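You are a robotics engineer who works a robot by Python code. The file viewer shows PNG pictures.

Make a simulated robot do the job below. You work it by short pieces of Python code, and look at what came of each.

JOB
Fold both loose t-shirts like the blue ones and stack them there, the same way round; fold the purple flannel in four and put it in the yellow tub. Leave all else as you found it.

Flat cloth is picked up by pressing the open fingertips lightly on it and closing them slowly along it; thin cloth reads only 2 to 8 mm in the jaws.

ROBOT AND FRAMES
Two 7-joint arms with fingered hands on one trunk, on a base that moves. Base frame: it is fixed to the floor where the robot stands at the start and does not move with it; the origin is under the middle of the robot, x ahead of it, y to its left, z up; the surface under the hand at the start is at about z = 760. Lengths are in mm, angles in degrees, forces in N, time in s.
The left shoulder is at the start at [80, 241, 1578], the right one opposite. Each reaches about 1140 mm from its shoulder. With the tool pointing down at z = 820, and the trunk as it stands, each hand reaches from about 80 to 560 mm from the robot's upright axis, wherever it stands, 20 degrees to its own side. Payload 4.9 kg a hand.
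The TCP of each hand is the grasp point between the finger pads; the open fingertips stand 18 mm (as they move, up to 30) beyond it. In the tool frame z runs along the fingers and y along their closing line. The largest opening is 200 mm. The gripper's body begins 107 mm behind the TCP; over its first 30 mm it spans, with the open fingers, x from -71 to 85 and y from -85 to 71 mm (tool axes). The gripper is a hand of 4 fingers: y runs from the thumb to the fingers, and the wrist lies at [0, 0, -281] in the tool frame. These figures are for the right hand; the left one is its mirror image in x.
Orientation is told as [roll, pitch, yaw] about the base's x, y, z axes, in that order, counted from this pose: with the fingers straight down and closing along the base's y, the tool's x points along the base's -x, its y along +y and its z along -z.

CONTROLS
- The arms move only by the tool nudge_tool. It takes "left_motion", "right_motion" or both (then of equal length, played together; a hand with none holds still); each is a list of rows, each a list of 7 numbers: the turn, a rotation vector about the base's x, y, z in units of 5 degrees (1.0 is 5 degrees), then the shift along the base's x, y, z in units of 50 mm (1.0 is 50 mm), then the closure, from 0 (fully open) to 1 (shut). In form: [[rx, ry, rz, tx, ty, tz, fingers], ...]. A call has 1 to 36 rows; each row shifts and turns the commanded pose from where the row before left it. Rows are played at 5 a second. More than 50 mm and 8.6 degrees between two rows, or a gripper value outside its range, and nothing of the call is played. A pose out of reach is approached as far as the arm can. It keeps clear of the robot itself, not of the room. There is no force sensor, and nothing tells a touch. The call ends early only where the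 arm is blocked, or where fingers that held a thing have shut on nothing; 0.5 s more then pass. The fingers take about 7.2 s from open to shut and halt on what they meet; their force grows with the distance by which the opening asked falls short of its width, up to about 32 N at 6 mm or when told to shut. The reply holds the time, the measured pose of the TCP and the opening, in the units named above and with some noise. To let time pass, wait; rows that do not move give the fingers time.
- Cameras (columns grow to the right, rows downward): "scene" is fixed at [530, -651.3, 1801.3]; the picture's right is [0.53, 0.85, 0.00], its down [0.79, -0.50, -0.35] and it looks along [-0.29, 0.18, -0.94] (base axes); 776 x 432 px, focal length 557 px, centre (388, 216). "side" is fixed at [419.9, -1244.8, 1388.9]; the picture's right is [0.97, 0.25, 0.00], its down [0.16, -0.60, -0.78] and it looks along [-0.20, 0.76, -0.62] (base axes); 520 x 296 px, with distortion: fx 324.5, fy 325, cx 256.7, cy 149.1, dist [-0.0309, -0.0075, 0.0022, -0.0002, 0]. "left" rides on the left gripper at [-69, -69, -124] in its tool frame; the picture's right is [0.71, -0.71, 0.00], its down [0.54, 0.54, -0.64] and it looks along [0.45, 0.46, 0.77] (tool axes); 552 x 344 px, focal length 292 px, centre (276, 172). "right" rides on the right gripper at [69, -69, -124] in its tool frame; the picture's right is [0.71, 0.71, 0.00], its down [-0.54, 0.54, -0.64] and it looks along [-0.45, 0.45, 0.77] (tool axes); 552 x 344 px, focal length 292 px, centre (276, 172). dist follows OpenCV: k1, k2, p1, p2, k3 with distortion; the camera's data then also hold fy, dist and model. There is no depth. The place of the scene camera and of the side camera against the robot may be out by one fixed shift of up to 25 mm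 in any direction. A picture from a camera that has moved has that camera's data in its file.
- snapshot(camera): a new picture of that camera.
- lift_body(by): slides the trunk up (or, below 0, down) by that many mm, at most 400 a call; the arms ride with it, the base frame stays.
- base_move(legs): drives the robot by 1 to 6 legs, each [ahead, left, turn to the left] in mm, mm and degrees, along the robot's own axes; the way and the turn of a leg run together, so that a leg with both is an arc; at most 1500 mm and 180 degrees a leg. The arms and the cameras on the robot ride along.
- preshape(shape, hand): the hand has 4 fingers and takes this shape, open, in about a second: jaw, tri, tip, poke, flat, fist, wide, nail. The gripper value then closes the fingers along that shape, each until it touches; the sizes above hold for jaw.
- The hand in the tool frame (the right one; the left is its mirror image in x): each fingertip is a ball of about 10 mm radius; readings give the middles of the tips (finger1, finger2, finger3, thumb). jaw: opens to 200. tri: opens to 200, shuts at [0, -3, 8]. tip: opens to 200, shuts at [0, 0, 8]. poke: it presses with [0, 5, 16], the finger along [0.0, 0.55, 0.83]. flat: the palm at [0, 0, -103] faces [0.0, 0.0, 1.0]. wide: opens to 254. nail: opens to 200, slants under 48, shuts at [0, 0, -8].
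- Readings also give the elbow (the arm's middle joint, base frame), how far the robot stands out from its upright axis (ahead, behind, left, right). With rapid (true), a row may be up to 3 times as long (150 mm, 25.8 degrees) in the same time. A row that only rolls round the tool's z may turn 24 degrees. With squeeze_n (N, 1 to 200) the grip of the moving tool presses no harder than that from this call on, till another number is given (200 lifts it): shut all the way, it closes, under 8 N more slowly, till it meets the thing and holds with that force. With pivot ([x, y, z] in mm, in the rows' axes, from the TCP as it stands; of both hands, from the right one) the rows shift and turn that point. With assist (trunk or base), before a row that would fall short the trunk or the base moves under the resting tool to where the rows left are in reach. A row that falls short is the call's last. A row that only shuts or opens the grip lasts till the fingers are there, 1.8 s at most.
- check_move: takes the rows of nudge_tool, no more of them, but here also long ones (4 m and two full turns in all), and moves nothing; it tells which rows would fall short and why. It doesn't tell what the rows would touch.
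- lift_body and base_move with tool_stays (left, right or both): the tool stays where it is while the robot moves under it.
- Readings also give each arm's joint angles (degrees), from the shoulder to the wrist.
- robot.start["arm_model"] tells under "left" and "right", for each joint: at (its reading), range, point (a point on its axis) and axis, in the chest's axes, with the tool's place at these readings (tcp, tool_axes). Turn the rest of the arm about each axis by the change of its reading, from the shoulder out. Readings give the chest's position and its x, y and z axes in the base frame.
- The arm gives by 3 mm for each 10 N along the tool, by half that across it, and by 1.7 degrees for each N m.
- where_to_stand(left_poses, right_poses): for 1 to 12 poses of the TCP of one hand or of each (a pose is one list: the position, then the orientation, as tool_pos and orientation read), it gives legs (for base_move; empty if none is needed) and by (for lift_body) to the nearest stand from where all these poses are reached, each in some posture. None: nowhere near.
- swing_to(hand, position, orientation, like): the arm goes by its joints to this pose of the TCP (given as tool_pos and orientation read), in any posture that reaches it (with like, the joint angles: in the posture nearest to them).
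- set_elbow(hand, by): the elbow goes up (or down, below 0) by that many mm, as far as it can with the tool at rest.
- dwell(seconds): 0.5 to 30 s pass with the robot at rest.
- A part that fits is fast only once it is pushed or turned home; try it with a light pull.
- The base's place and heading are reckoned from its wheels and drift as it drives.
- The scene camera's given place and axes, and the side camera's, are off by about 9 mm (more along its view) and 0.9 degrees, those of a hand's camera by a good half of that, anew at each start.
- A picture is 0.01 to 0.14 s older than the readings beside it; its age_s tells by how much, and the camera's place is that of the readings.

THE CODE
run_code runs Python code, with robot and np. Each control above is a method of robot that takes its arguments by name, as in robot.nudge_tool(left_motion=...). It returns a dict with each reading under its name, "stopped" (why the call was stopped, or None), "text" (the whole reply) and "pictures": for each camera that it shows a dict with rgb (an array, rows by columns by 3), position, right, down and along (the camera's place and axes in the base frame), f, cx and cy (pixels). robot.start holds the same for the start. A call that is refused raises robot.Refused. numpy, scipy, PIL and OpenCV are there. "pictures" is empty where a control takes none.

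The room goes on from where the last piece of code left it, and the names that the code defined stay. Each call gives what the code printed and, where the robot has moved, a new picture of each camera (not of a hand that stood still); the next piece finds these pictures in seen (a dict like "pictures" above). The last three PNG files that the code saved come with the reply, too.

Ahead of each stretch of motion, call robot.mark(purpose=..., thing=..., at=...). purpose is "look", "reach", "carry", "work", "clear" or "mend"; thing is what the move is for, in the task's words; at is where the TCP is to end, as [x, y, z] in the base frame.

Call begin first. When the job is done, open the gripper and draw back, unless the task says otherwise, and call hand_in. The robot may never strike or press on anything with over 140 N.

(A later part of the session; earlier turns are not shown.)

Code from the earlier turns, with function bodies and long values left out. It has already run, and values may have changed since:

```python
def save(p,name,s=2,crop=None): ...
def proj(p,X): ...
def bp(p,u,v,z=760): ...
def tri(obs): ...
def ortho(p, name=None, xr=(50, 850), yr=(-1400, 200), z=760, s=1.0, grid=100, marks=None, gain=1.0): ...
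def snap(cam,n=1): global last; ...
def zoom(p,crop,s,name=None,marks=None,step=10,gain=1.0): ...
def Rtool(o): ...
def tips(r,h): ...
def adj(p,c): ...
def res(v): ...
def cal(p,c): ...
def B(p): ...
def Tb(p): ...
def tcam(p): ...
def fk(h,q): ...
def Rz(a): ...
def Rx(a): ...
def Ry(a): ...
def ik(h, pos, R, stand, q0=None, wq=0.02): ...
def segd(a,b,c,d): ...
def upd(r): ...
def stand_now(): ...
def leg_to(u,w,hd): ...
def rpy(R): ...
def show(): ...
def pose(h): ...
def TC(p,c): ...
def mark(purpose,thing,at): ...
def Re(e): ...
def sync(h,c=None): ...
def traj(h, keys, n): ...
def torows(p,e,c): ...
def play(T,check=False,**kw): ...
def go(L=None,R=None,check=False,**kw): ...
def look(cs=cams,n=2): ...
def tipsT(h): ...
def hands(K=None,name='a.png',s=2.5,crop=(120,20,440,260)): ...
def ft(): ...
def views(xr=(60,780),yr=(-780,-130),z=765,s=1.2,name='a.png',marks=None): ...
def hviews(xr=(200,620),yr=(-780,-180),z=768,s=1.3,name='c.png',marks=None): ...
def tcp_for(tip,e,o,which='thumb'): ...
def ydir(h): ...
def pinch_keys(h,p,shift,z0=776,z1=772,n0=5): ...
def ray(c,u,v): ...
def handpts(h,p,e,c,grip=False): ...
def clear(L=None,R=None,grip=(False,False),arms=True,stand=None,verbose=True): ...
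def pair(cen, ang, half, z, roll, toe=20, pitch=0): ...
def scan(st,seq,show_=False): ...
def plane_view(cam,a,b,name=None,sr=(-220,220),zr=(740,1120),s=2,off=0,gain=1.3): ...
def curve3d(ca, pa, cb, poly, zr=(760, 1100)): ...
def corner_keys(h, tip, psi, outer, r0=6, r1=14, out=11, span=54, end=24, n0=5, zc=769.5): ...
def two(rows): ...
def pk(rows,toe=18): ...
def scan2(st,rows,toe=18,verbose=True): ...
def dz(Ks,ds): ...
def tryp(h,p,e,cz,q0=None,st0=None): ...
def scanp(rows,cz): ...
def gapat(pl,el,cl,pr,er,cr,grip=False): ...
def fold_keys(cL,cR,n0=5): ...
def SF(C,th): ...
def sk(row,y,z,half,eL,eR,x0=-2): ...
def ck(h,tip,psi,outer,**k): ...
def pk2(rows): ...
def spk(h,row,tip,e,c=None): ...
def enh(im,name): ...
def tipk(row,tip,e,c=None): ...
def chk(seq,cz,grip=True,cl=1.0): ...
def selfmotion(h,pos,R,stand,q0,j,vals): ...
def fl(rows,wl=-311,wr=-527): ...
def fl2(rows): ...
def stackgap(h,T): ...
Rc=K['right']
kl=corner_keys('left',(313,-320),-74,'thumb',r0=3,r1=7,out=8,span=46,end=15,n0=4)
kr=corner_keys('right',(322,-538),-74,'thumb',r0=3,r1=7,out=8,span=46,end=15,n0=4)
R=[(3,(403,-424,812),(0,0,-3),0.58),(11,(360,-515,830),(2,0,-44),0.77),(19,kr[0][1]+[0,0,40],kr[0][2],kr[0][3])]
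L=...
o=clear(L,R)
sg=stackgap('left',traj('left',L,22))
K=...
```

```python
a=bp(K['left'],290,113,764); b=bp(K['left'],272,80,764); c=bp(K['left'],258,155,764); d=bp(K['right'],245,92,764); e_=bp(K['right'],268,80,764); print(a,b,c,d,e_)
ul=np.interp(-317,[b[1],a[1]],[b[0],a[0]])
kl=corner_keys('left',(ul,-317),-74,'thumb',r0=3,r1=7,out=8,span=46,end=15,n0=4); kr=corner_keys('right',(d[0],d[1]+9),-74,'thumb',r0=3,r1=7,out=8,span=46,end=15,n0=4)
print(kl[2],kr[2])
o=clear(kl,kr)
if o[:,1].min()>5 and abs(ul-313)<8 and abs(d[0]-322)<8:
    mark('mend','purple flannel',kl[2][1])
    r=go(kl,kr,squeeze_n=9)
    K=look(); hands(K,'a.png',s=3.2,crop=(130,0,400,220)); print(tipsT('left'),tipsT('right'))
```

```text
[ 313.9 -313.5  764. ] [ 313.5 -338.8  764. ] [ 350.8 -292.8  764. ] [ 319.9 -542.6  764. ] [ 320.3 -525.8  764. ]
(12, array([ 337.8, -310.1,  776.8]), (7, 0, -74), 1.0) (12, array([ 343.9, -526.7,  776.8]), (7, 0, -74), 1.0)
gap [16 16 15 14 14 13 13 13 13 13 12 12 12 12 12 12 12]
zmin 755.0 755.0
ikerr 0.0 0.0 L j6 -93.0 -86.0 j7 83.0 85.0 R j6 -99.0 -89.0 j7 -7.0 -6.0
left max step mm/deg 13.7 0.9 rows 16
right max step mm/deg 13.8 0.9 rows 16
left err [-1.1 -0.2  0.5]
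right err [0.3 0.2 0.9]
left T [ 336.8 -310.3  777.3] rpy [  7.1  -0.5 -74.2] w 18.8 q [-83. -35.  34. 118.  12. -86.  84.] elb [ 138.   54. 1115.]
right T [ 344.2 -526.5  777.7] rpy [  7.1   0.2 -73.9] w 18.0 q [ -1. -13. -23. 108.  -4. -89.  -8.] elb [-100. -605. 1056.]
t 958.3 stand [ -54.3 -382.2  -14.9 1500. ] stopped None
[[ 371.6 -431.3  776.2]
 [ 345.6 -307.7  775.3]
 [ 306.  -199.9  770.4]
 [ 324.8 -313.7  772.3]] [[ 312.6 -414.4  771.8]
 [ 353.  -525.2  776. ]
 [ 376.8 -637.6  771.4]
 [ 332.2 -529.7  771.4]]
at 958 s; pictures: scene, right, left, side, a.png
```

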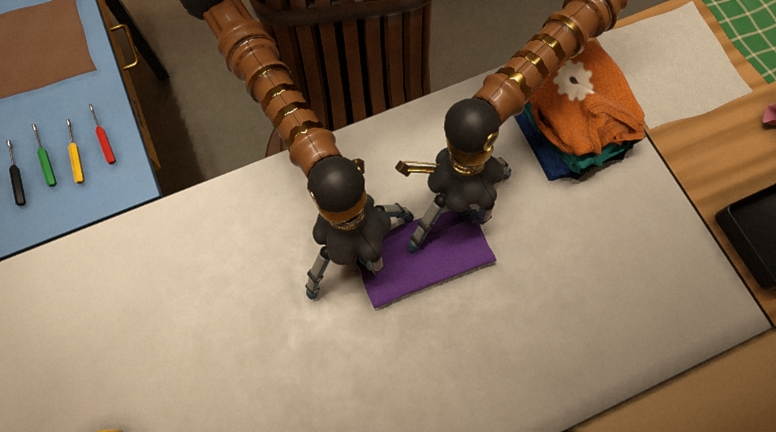

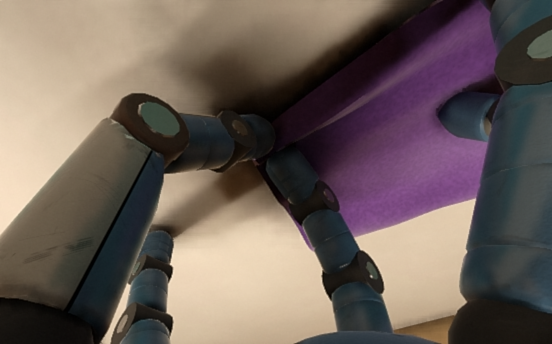

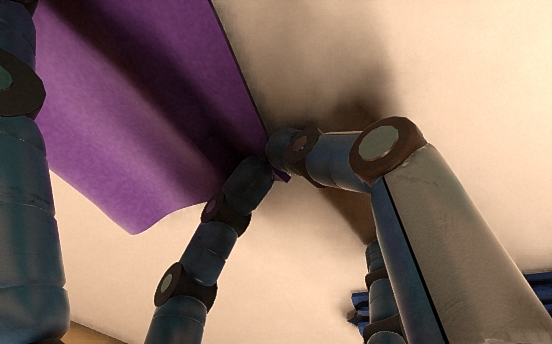

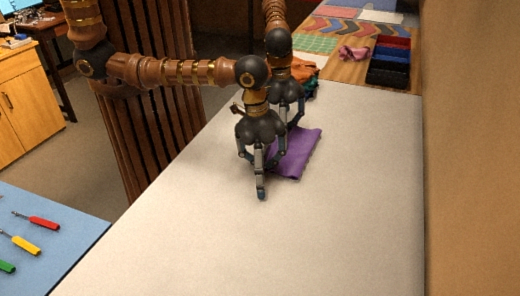

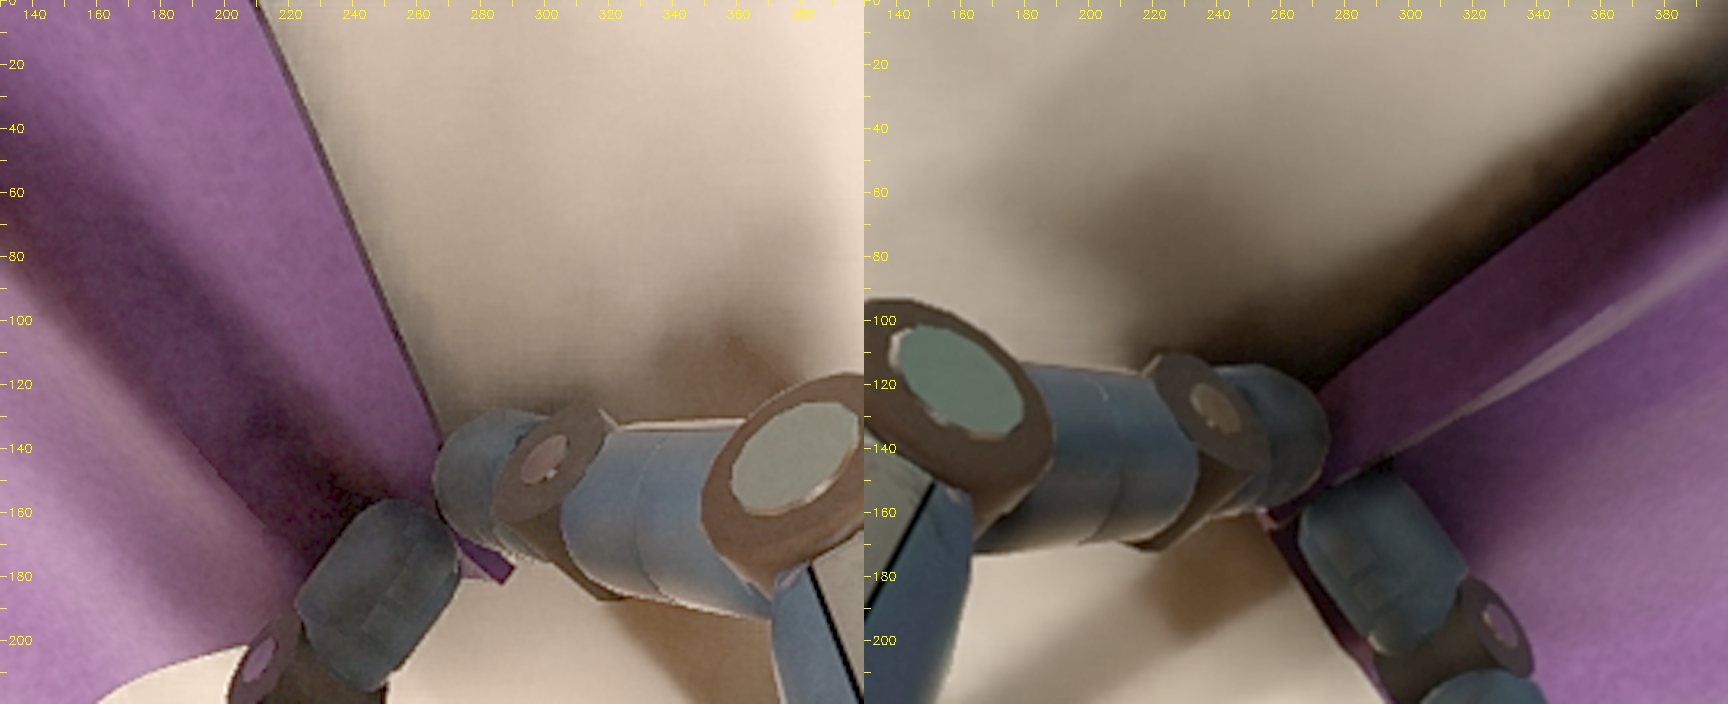

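```python
L=[tipk(4,(350,-310,808),(10,-2,-75))]; R=[tipk(4,(356,-527,808),(10,2,-75))]
o=clear(L,R,grip=(True,True))
r=go(L,R)
K=look(); hands(K,'a.png',s=1.6,crop=(0,0,552,344))
x,y=proj(K['side'],np.array([390,-440,790.])).astype(int)
zoom(K['side'],(x-70,y-60,x+70,y+50),7,'b.png',gain=1.5)
ortho(K['scene'],'c.png',xr=(200,550),yr=(-650,-200),z=768,s=2.4,grid=50,gain=1.4)
```

```text
gap [19 20 21 23 24]
zmin 756.0 756.0
ikerr 0.0 0.0 L j6 -88.0 -86.0 j7 85.0 85.0 R j6 -91.0 -89.0 j7 -7.0 -7.0
left max step mm/deg 13.9 1.3 rows 4
right max step mm/deg 13.9 1.3 rows 4
left err [-0.7 -0.2 -0.4]
right err [ 0.6 -0.9 -0.7]
left T [ 347.9 -310.3  815.5] rpy [  9.9  -1.8 -75. ] w 17.6 q [-83. -36.  35. 123.  10. -89.  85.] elb [ 140.   63. 1121.]
right T [ 355.3 -528.6  815.2] rpy [ 10.    2.  -75.5] w 17.6 q [ -0. -13. -22. 113.  -2. -91.  -8.] elb [-101. -604. 1056.]
t 959.6 stand [ -54.3 -382.2  -14.9 1500.2] stopped None
at 960 s; pictures: scene, right, left, side, a.png, b.png, c.png
```

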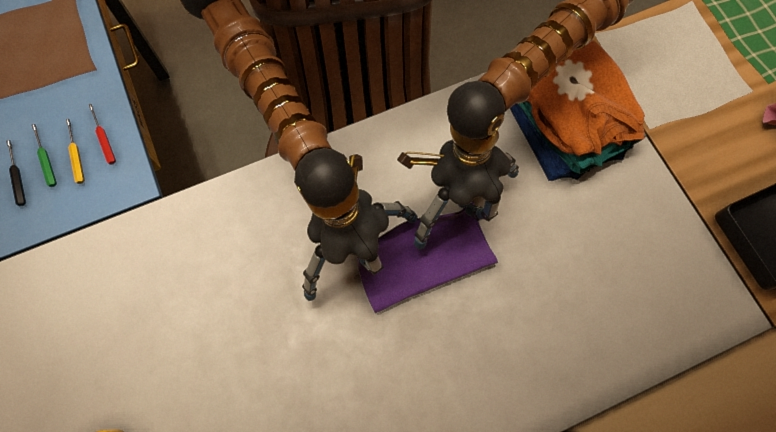

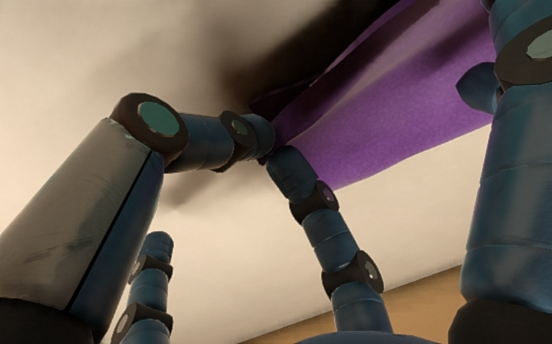

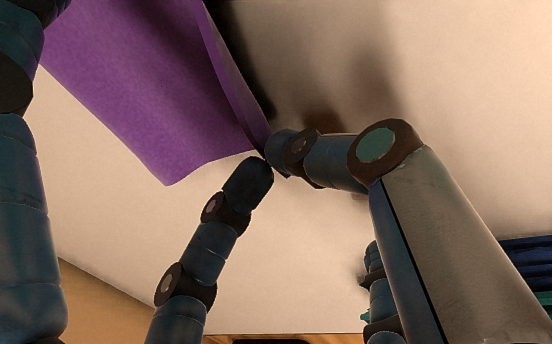

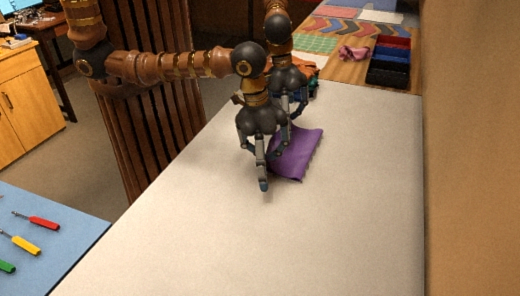

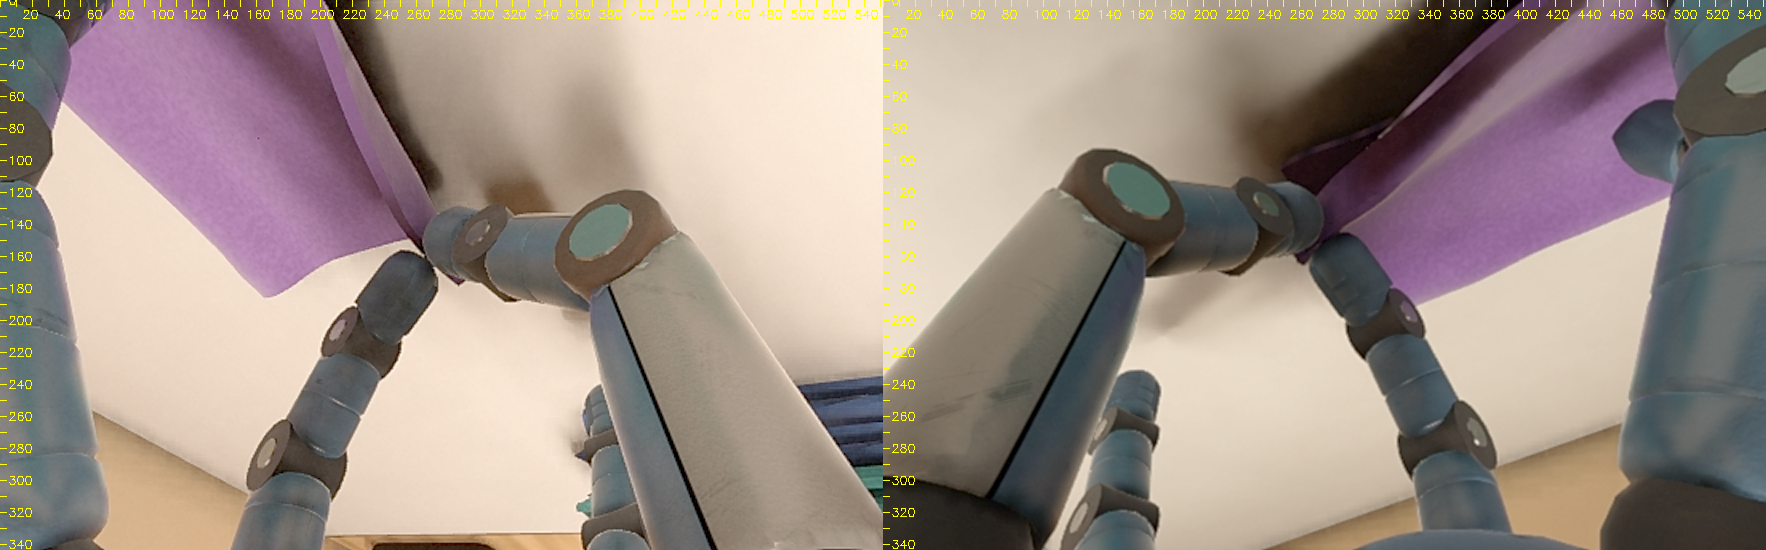

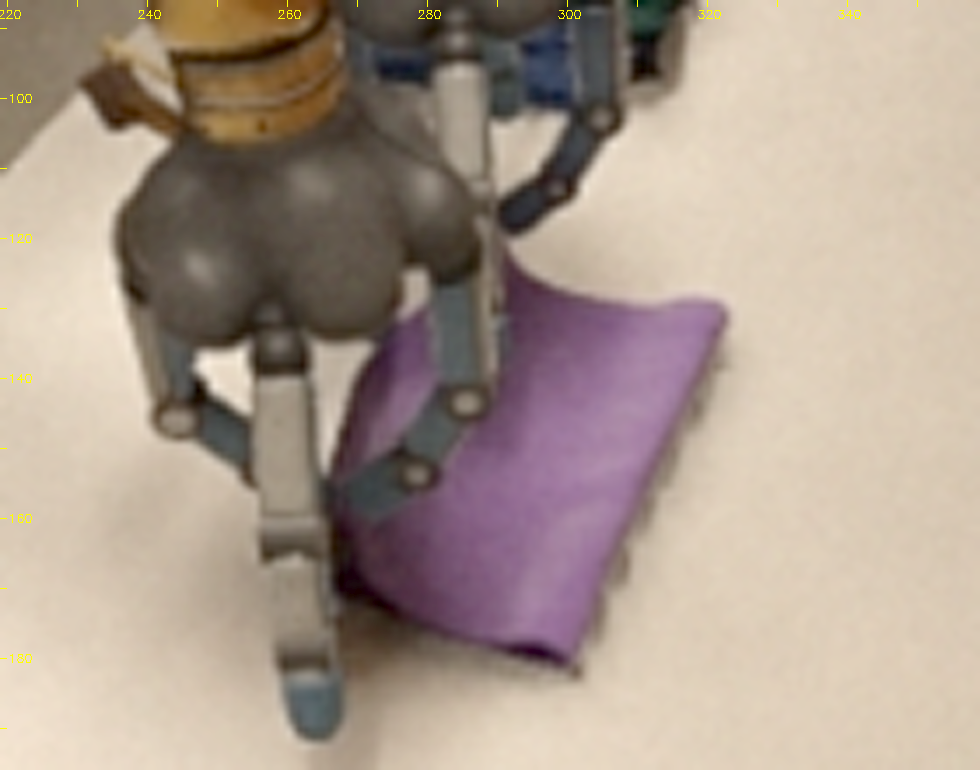

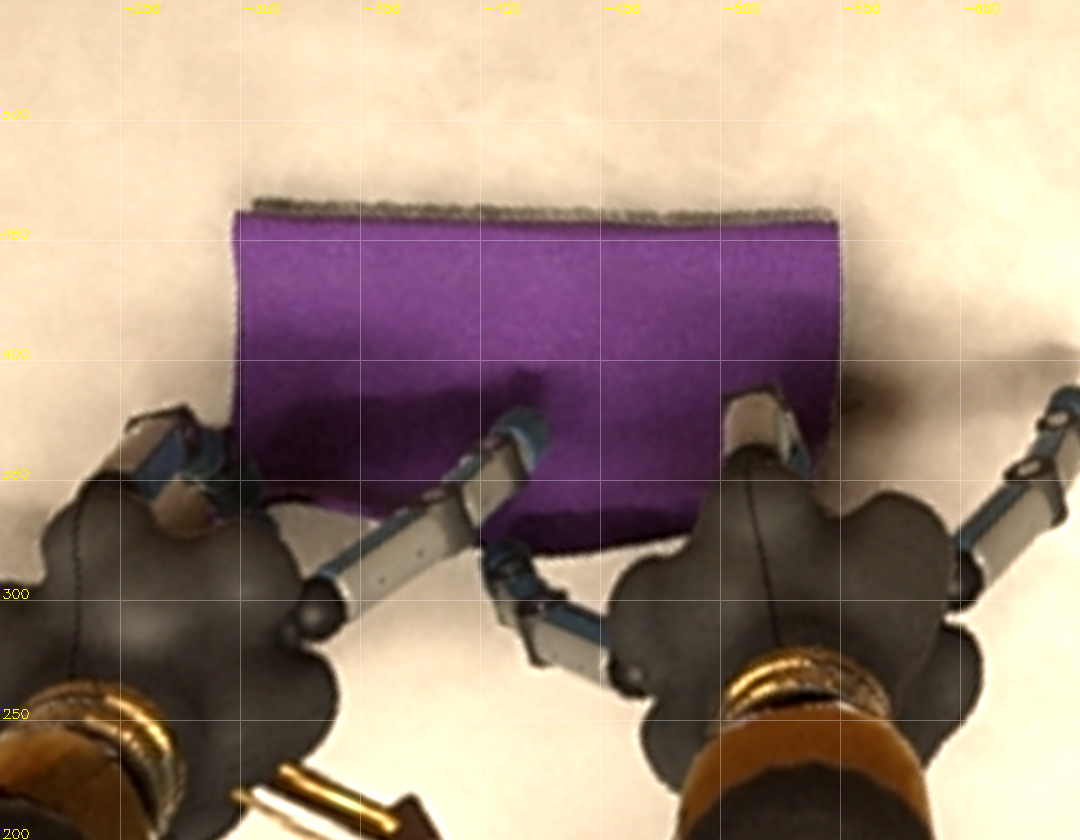

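```python
print(bp(K['right'],250,103,763))
L=[tipk(4,(385,-309,845),(10,-4,-75)),tipk(8,(432,-308,863),(8,-4,-75))]; R=[tipk(4,(387,-528,845),(10,4,-75)),tipk(8,(430,-529,863),(8,4,-75))]
o=clear(L,R,grip=(True,True))
if o[:,1].min()>5 and o[:,4:6].max()<2:
    r=go(L,R)
    K=look(); hands(K,'a.png',s=1.6,crop=(0,0,552,344))
    x,y=proj(K['side'],np.array([400,-440,790.])).astype(int)
    zoom(K['side'],(x-70,y-60,x+70,y+50),7,'b.png',gain=1.5)
```

```text
[ 350.5 -533.2  763. ]
gap [24 24 25 27 28 29 29 30 30]
zmin 794.0 794.0
ikerr 0.0 0.0 L j6 -94.0 -88.0 j7 74.0 85.0 R j6 -101.0 -91.0 j7 -7.0 -4.0
left max step mm/deg 16.8 0.7 rows 8
right max step mm/deg 16.0 0.7 rows 8
left err [-0.6  0.1 -1. ]
right err [ 0.4  0.5 -0.5]
left T [ 430.2 -307.6  869.9] rpy [  8.2  -4.1 -75. ] w 17.6 q [-87. -33.  52. 123.  19. -94.  74.] elb [ 161.   43. 1113.]
right T [ 429.5 -529.3  870.4] rpy [  8.1   4.1 -75.2] w 17.6 q [  -0.   -1.  -24.  110.    5. -101.   -4.] elb [  -4. -628. 1053.]
t 961.7 stand [ -54.3 -382.2  -14.9 1500.2] stopped None
at 962 s; pictures: scene, right, left, side, a.png, b.png
```

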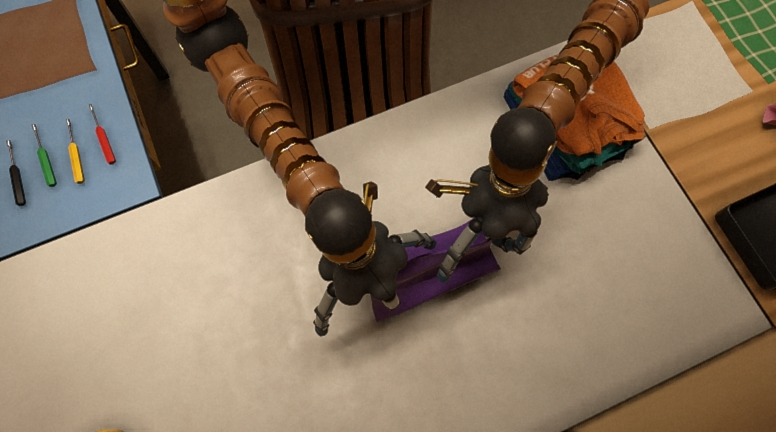

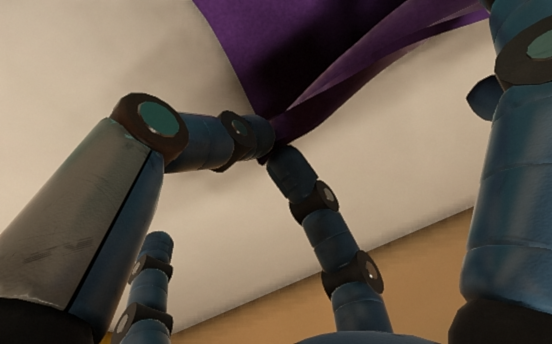

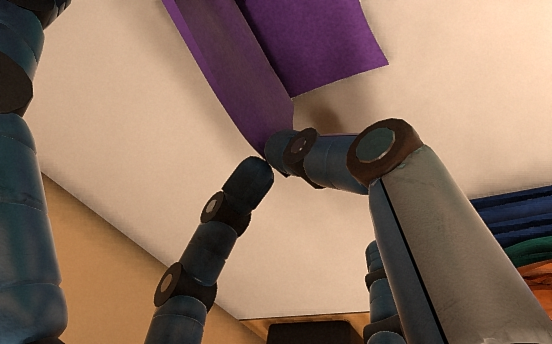

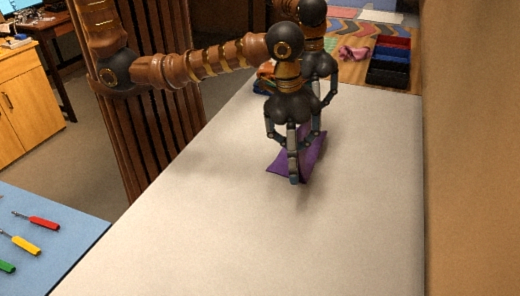

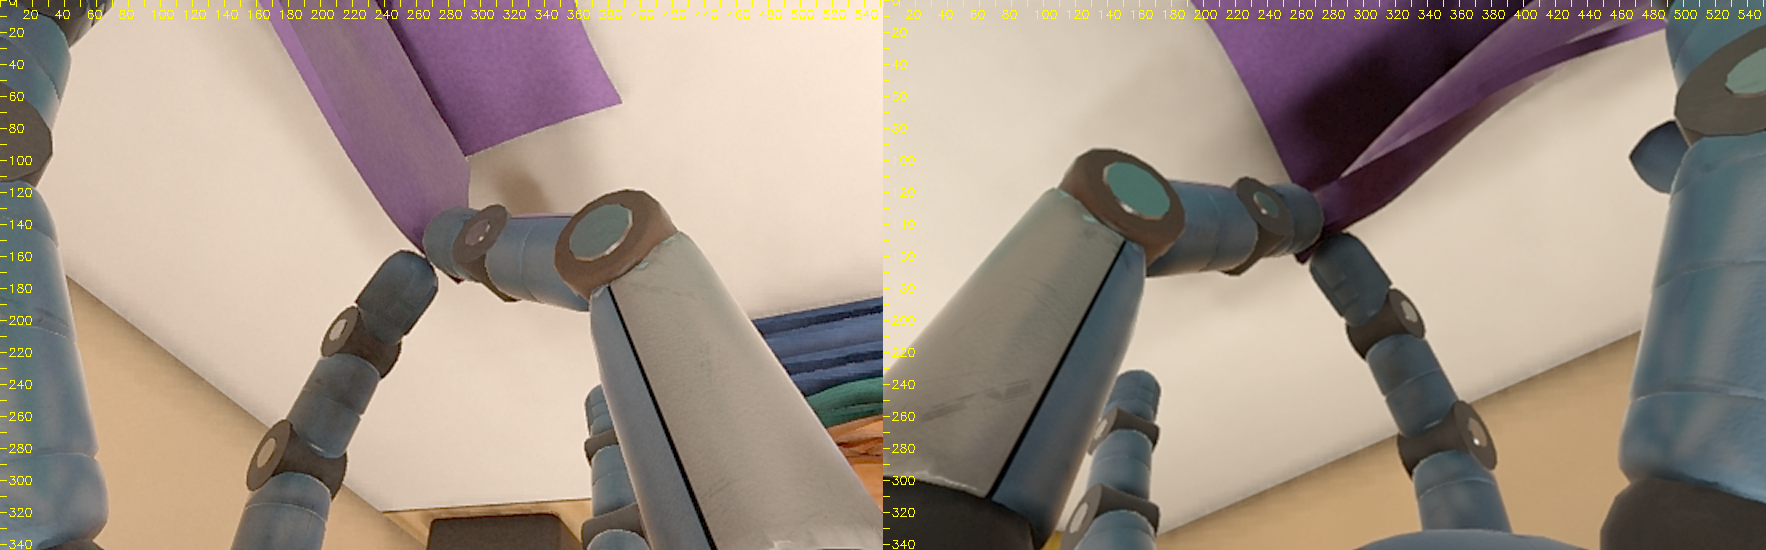

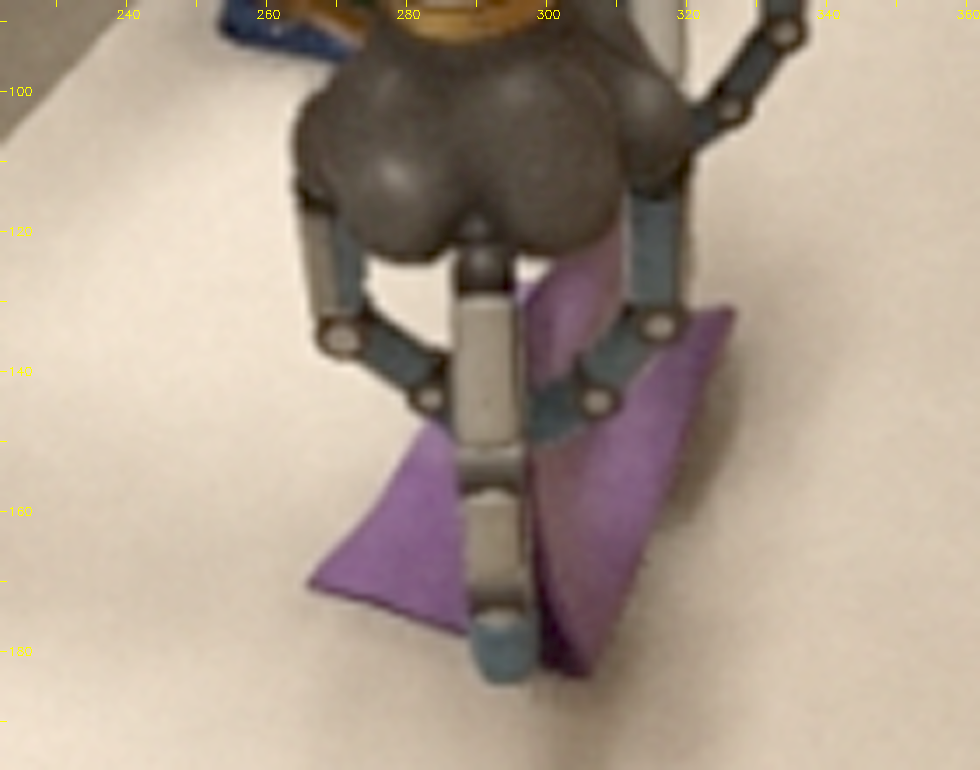

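```python
print(bp(K['left'],388,64,764),bp(K['side'],266,170.5,764),bp(K['side'],306,183,768),bp(K['side'],327,131,770))
print(bp(K['scene'],500,267,770),bp(K['scene'],376,321,770),bp(K['scene'],470,222,764))
ortho(K['scene'],'c.png',xr=(250,550),yr=(-650,-200),z=768,s=2.4,grid=50,gain=1.4)
```

```text
[ 359.9 -290.   764. ] [ 352.4 -537.6  764. ] [ 472.5 -549.   768. ] [ 472.4 -287.   770. ]
[ 471.7 -299.   770. ] [ 471.9 -553.2  770. ] [ 367.3 -309.9  764. ]
at 962 s; pictures: c.png
```

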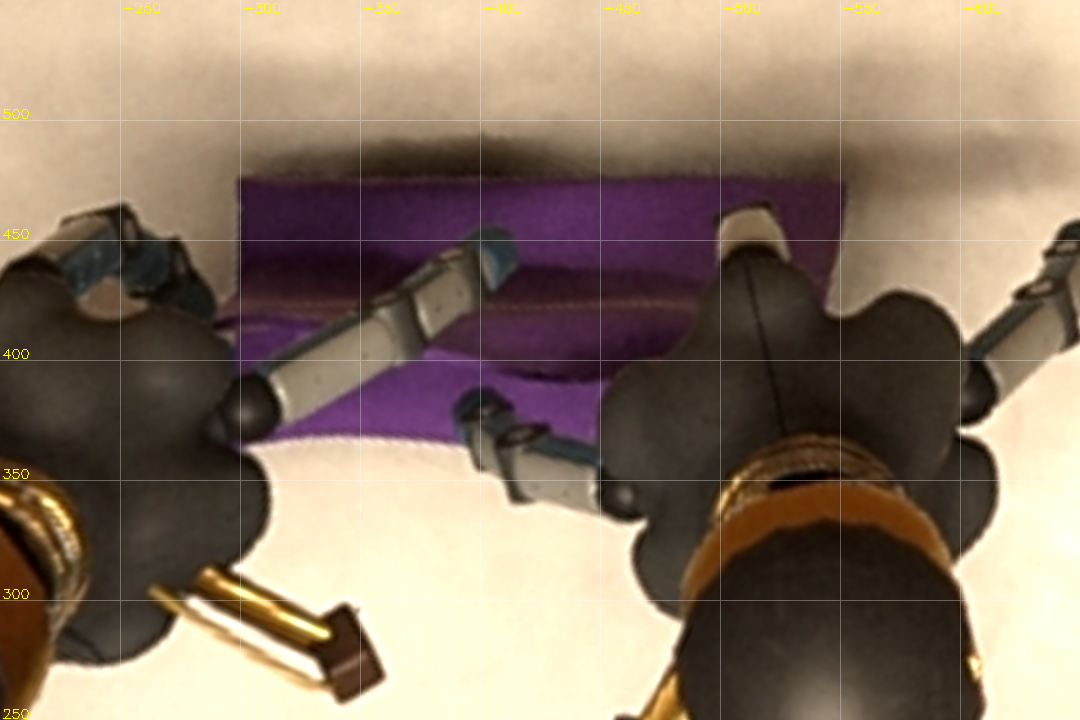

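```python
L=[tipk(3,(455,-309,866),(8,-4,-75)),tipk(8,(412,-306,838),(15,-4,-76)),tipk(13,(383,-304,795),(20,-3,-76))]
R=[tipk(3,(436,-529,862),(8,4,-75)),tipk(8,(403,-526,836),(15,4,-76)),tipk(13,(378,-524,795),(20,3,-76))]
o=clear(L,R,grip=(True,True))
if o[:,1].min()>5 and o[:,4:6].max()<2:
    mark('work','purple flannel',(380,-304,802))
    r=go(L,R)
    K=look(); hands(K,'a.png',s=1.6,crop=(0,0,552,344))
    x,y=proj(K['side'],np.array([400,-440,790.])).astype(int)
    zoom(K['side'],(x-70,y-60,x+70,y+50),7,'b.png',gain=1.5)
    ortho(K['scene'],'c.png',xr=(250,550),yr=(-650,-200),z=768,s=2.4,grid=50,gain=1.4)
```

```text
gap [30 29 28 28 28 26 25 24 24 23 22 21 20 19]
zmin 779.0 779.0
ikerr 0.0 0.0 L j6 -94.0 -83.0 j7 72.0 89.0 R j6 -101.0 -77.0 j7 -9.0 -3.0
left max step mm/deg 13.8 1.8 rows 13
right max step mm/deg 12.7 1.9 rows 13
left err [-0.3 -0.3 -1.3]
right err [ 0.6 -0.  -0.9]
left T [ 379.9 -304.6  801.2] rpy [ 19.9  -2.8 -76.2] w 17.6 q [-84. -37.  32. 120.  -1. -84.  88.] elb [ 142.   66. 1123.]
right T [ 376.  -525.1  801.6] rpy [ 20.1   3.3 -76.1] w 16.8 q [  2. -17. -21. 112.   1. -77. -11.] elb [-129. -594. 1062.]
t 965.4 stand [ -54.3 -382.2  -14.9 1500.2] stopped None
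at 966 s; pictures: scene, right, left, side, a.png, b.png, c.png
```

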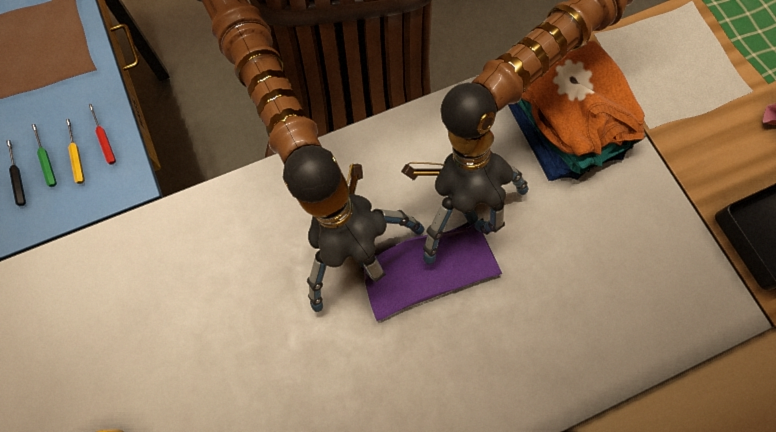

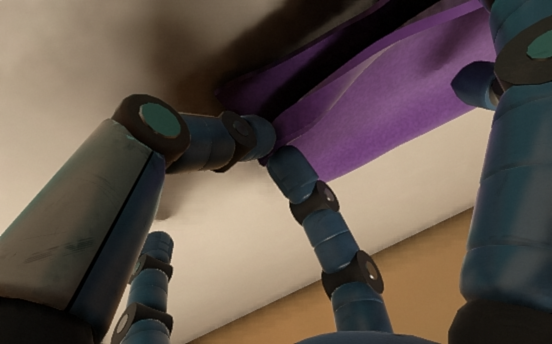

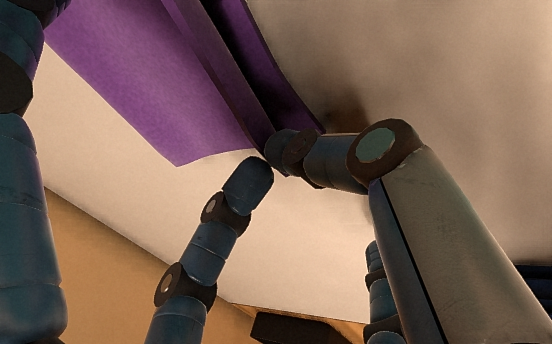

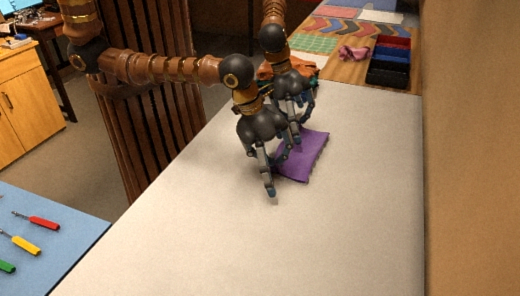

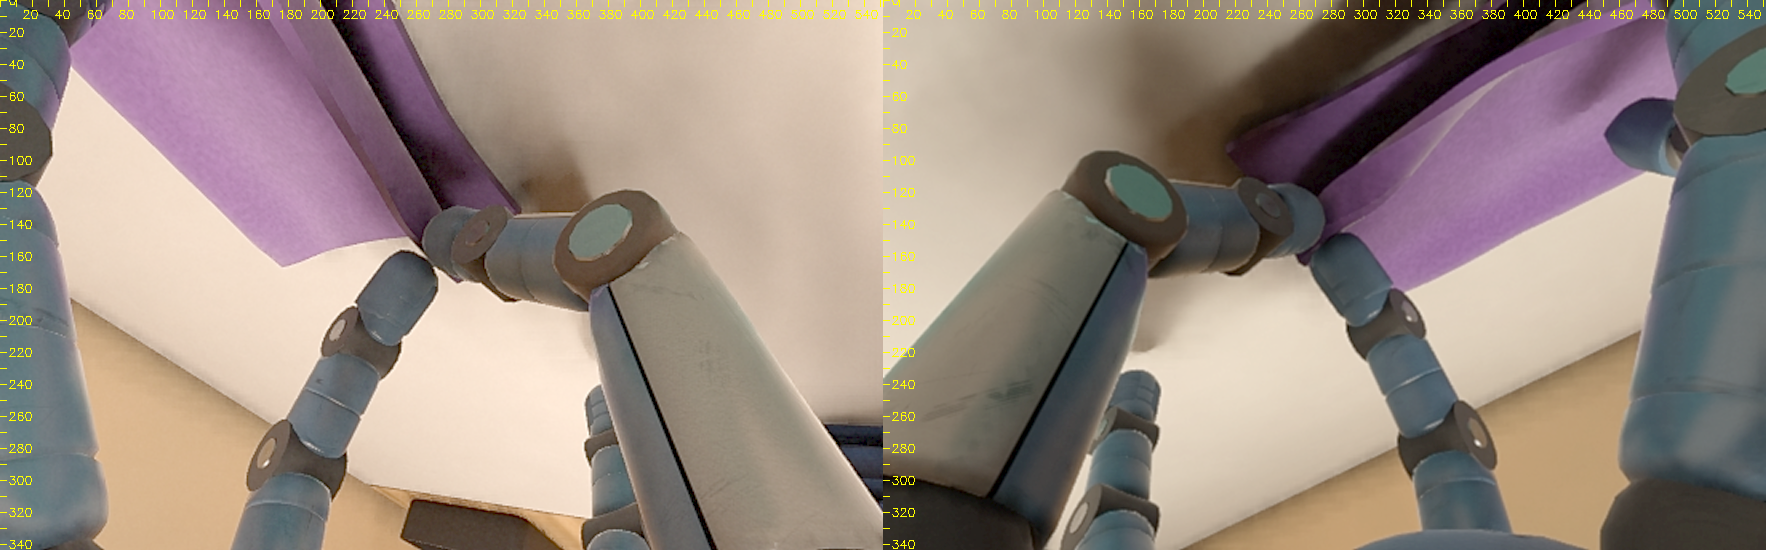

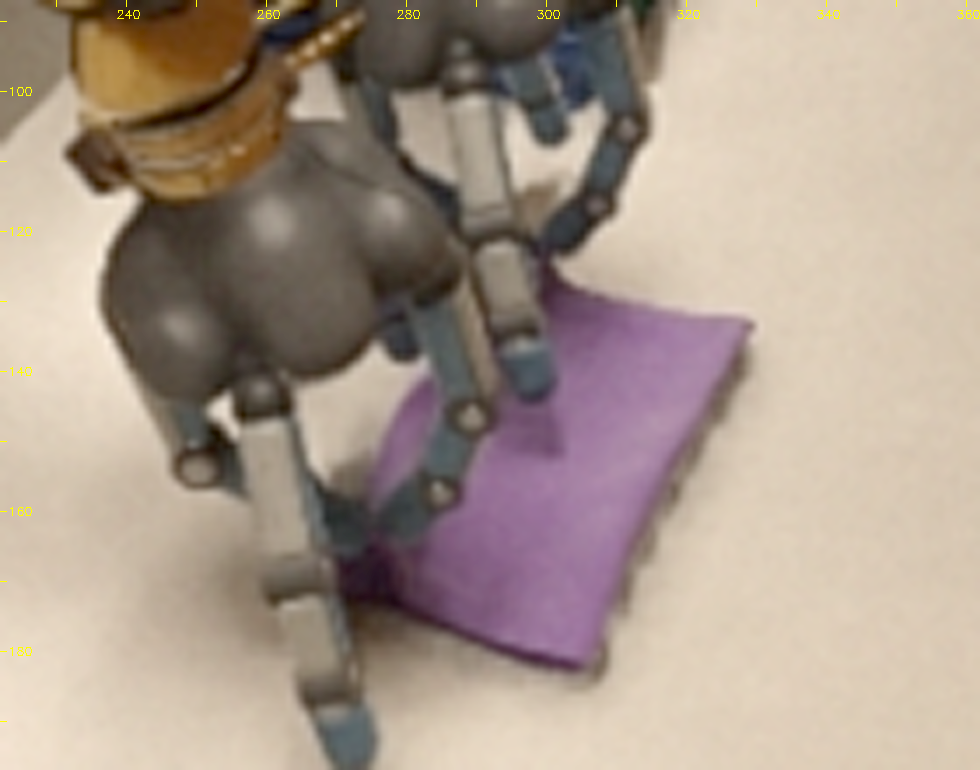

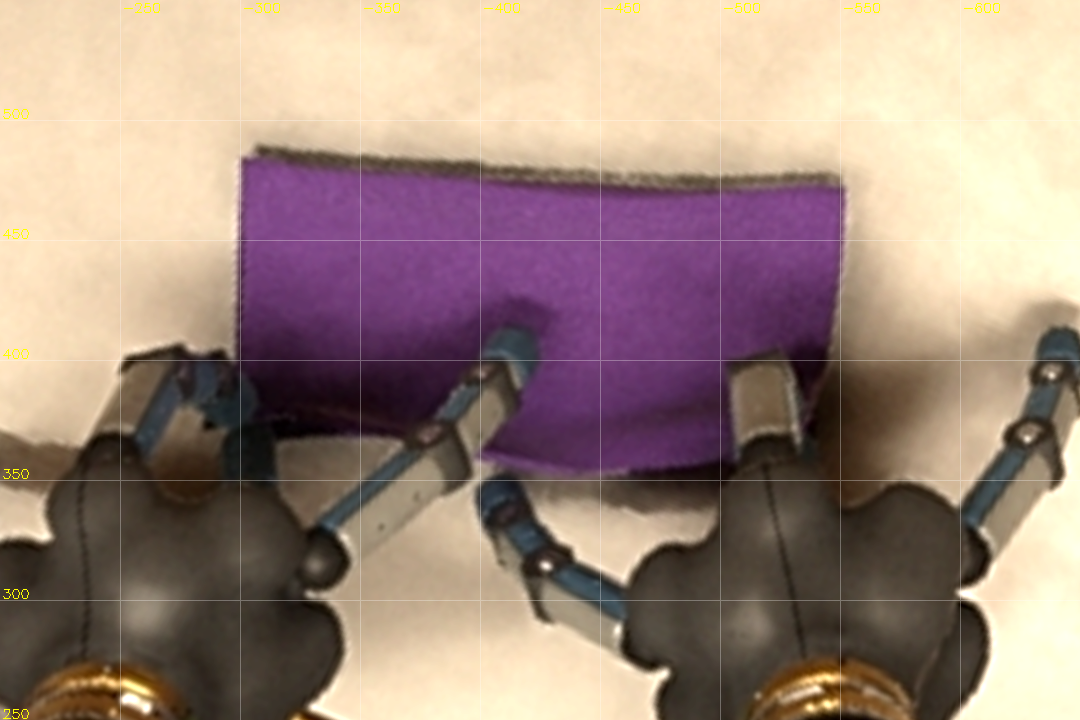

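```python
k2=corner_keys('right',(413,-294),-3,'f2',r0=5,r1=10,out=9,span=56,end=25,n0=4)
L=[tipk(6,(383,-304,795),(20,-3,-76),0.84),tipk(9,(368,-303,806),(19,-3,-75),0.83),(14,(360,-290,925),(12,-3,-74),0.8),(19,(385,-195,975),(6,-1,-74),0.75),(26,(430,-40,985),(0,0,-75),0.7)]
R=[tipk(6,(378,-524,795),(20,3,-76),0.84),tipk(9,(363,-530,806),(19,3,-75),0.83),(14,(362,-535,860),(12,2,-57),0.83),(21,(395,-420,855),(3,0,-22),0.82),(28,k2[0][1]+[0,0,42],k2[0][2],0.82)]
o=clear(L,R); sg=stackgap('left',traj('left',L,28)); print(sg)
if o[:,1].min()>7 and o[:,4:6].max()<2 and sg.min()>10:
    mark('reach','purple flannel',k2[0][1]+[0,0,42])
    r=go(L,R)
    K=look(); zoom(K['right'],(0,0,552,344),2.2,'a.png',gain=1.6)
    x,y=proj(K['side'],np.array([410,-420,790.])).astype(int)
    zoom(K['side'],(x-70,y-60,x+70,y+50),7,'b.png',gain=1.5)
    ortho(K['scene'],'c.png',xr=(250,550),yr=(-650,-200),z=768,s=2.4,grid=50,gain=1.4)
```

```text
gap [ 5  5  5  5  5  5  5  4  5  6 11 22 40 53 56 59 62 64 64 61 61 68 78 83 84 79 69 58 54]
zmin 774.0 774.0
ikerr 0.0 0.0 L j6 -104.0 -83.0 j7 53.0 90.0 R j6 -105.0 -77.0 j7 -41.0 -10.0
[19 19 19 19 19 19 19 19 19 19 18 16 14 21 36 47 60 72 82 87 83 75 75 77 79 80 80 80 80]
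at 966 s; pictures: none, as the robot has not moved
```

```python
for ps,pi in((-74,3),(-76,4.5),(-78,3),(-78,4.5),(-80,4.5)):
    a=tipk(6,(383,-304,795),(20,-pi,ps),0.84); b=tipk(6,(376,-525,795),(20,pi,ps),0.84); print(ps,pi,gapat(a[1],a[2],.84,b[1],b[2],.84).round(1))
```

```text
-74 3 -1.3
-76 4.5 6.0
-78 3 9.3
-78 4.5 11.6
-80 4.5 13.9
at 966 s; pictures: none, as the robot has not moved
```

```python
L=[tipk(2,(383,-304,795),(20,-4,-78.5),0.95),tipk(6,(383,-304,795),(20,-4.5,-79),0.84),tipk(9,(368,-303,807),(19,-4.5,-79),0.83),(14,(360,-290,925),(12,-3,-77),0.8),(19,(385,-195,975),(6,-1,-75),0.75),(26,(430,-40,985),(0,0,-75),0.7)]
R=[tipk(2,(378,-524,795),(20,4,-78.5),0.95),tipk(6,(377,-525,795),(20,4.5,-79),0.84),tipk(9,(362,-532,807),(19,4.5,-78),0.83),(14,(362,-537,860),(12,2,-59),0.83),(21,(395,-420,855),(3,0,-22),0.82),(28,k2[0][1]+[0,0,42],k2[0][2],0.82)]
o=clear(L,R); sg=stackgap('left',traj('left',L,28)); print(sg)
if o[2:,1].min()>7 and o[:,4:6].max()<2 and sg.min()>10:
    mark('reach','purple flannel',k2[0][1]+[0,0,42])
    r=go(L,R)
    K=look(); zoom(K['right'],(0,0,552,344),2.2,'a.png',gain=1.6)
    x,y=proj(K['side'],np.array([410,-420,790.])).astype(int)
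    zoom(K['side'],(x-70,y-60,x+70,y+50),7,'b.png',gain=1.5)
    ortho(K['scene'],'c.png',xr=(250,550),yr=(-650,-200),z=768,s=2.4,grid=50,gain=1.4)
```

```text
gap [ 5  9 13 14 15 15 15 16 17 19 23 31 45 57 59 61 62 63 63 60 59 67 77 82 84 79 69 58 54]
zmin 774.0 774.0
ikerr 0.0 0.0 L j6 -103.0 -80.0 j7 54.0 88.0 R j6 -105.0 -77.0 j7 -41.0 -8.0
[19 18 17 17 17 17 17 17 16 16 15 13 11 19 35 47 61 73 82 87 83 75 75 77 79 80 80 80 80]
left max step mm/deg 30.7 1.8 rows 28
right max step mm/deg 23.0 6.1 rows 28
left err [-0.   0.4 -0.8]
right err [ 0.5  0.6 -1.1]
left T [430.  -39.6 984.2] rpy [  0.1  -0.2 -75.3] w 58.8 q [-70. -55.  68. 131.  50. -98.  54.] elb [  87.  189. 1232.]
right T [ 412.5 -311.5  821.3] rpy [-5.1  0.2 -3.5] w 34.4 q [ -24.   17.  -37.   84.    7. -102.  -41.] elb [ 120. -586. 1083.]
t 971.7 stand [ -54.3 -382.2  -14.9 1499.6] stopped None
at 972 s; pictures: scene, right, left, side, a.png, b.png, c.png
```

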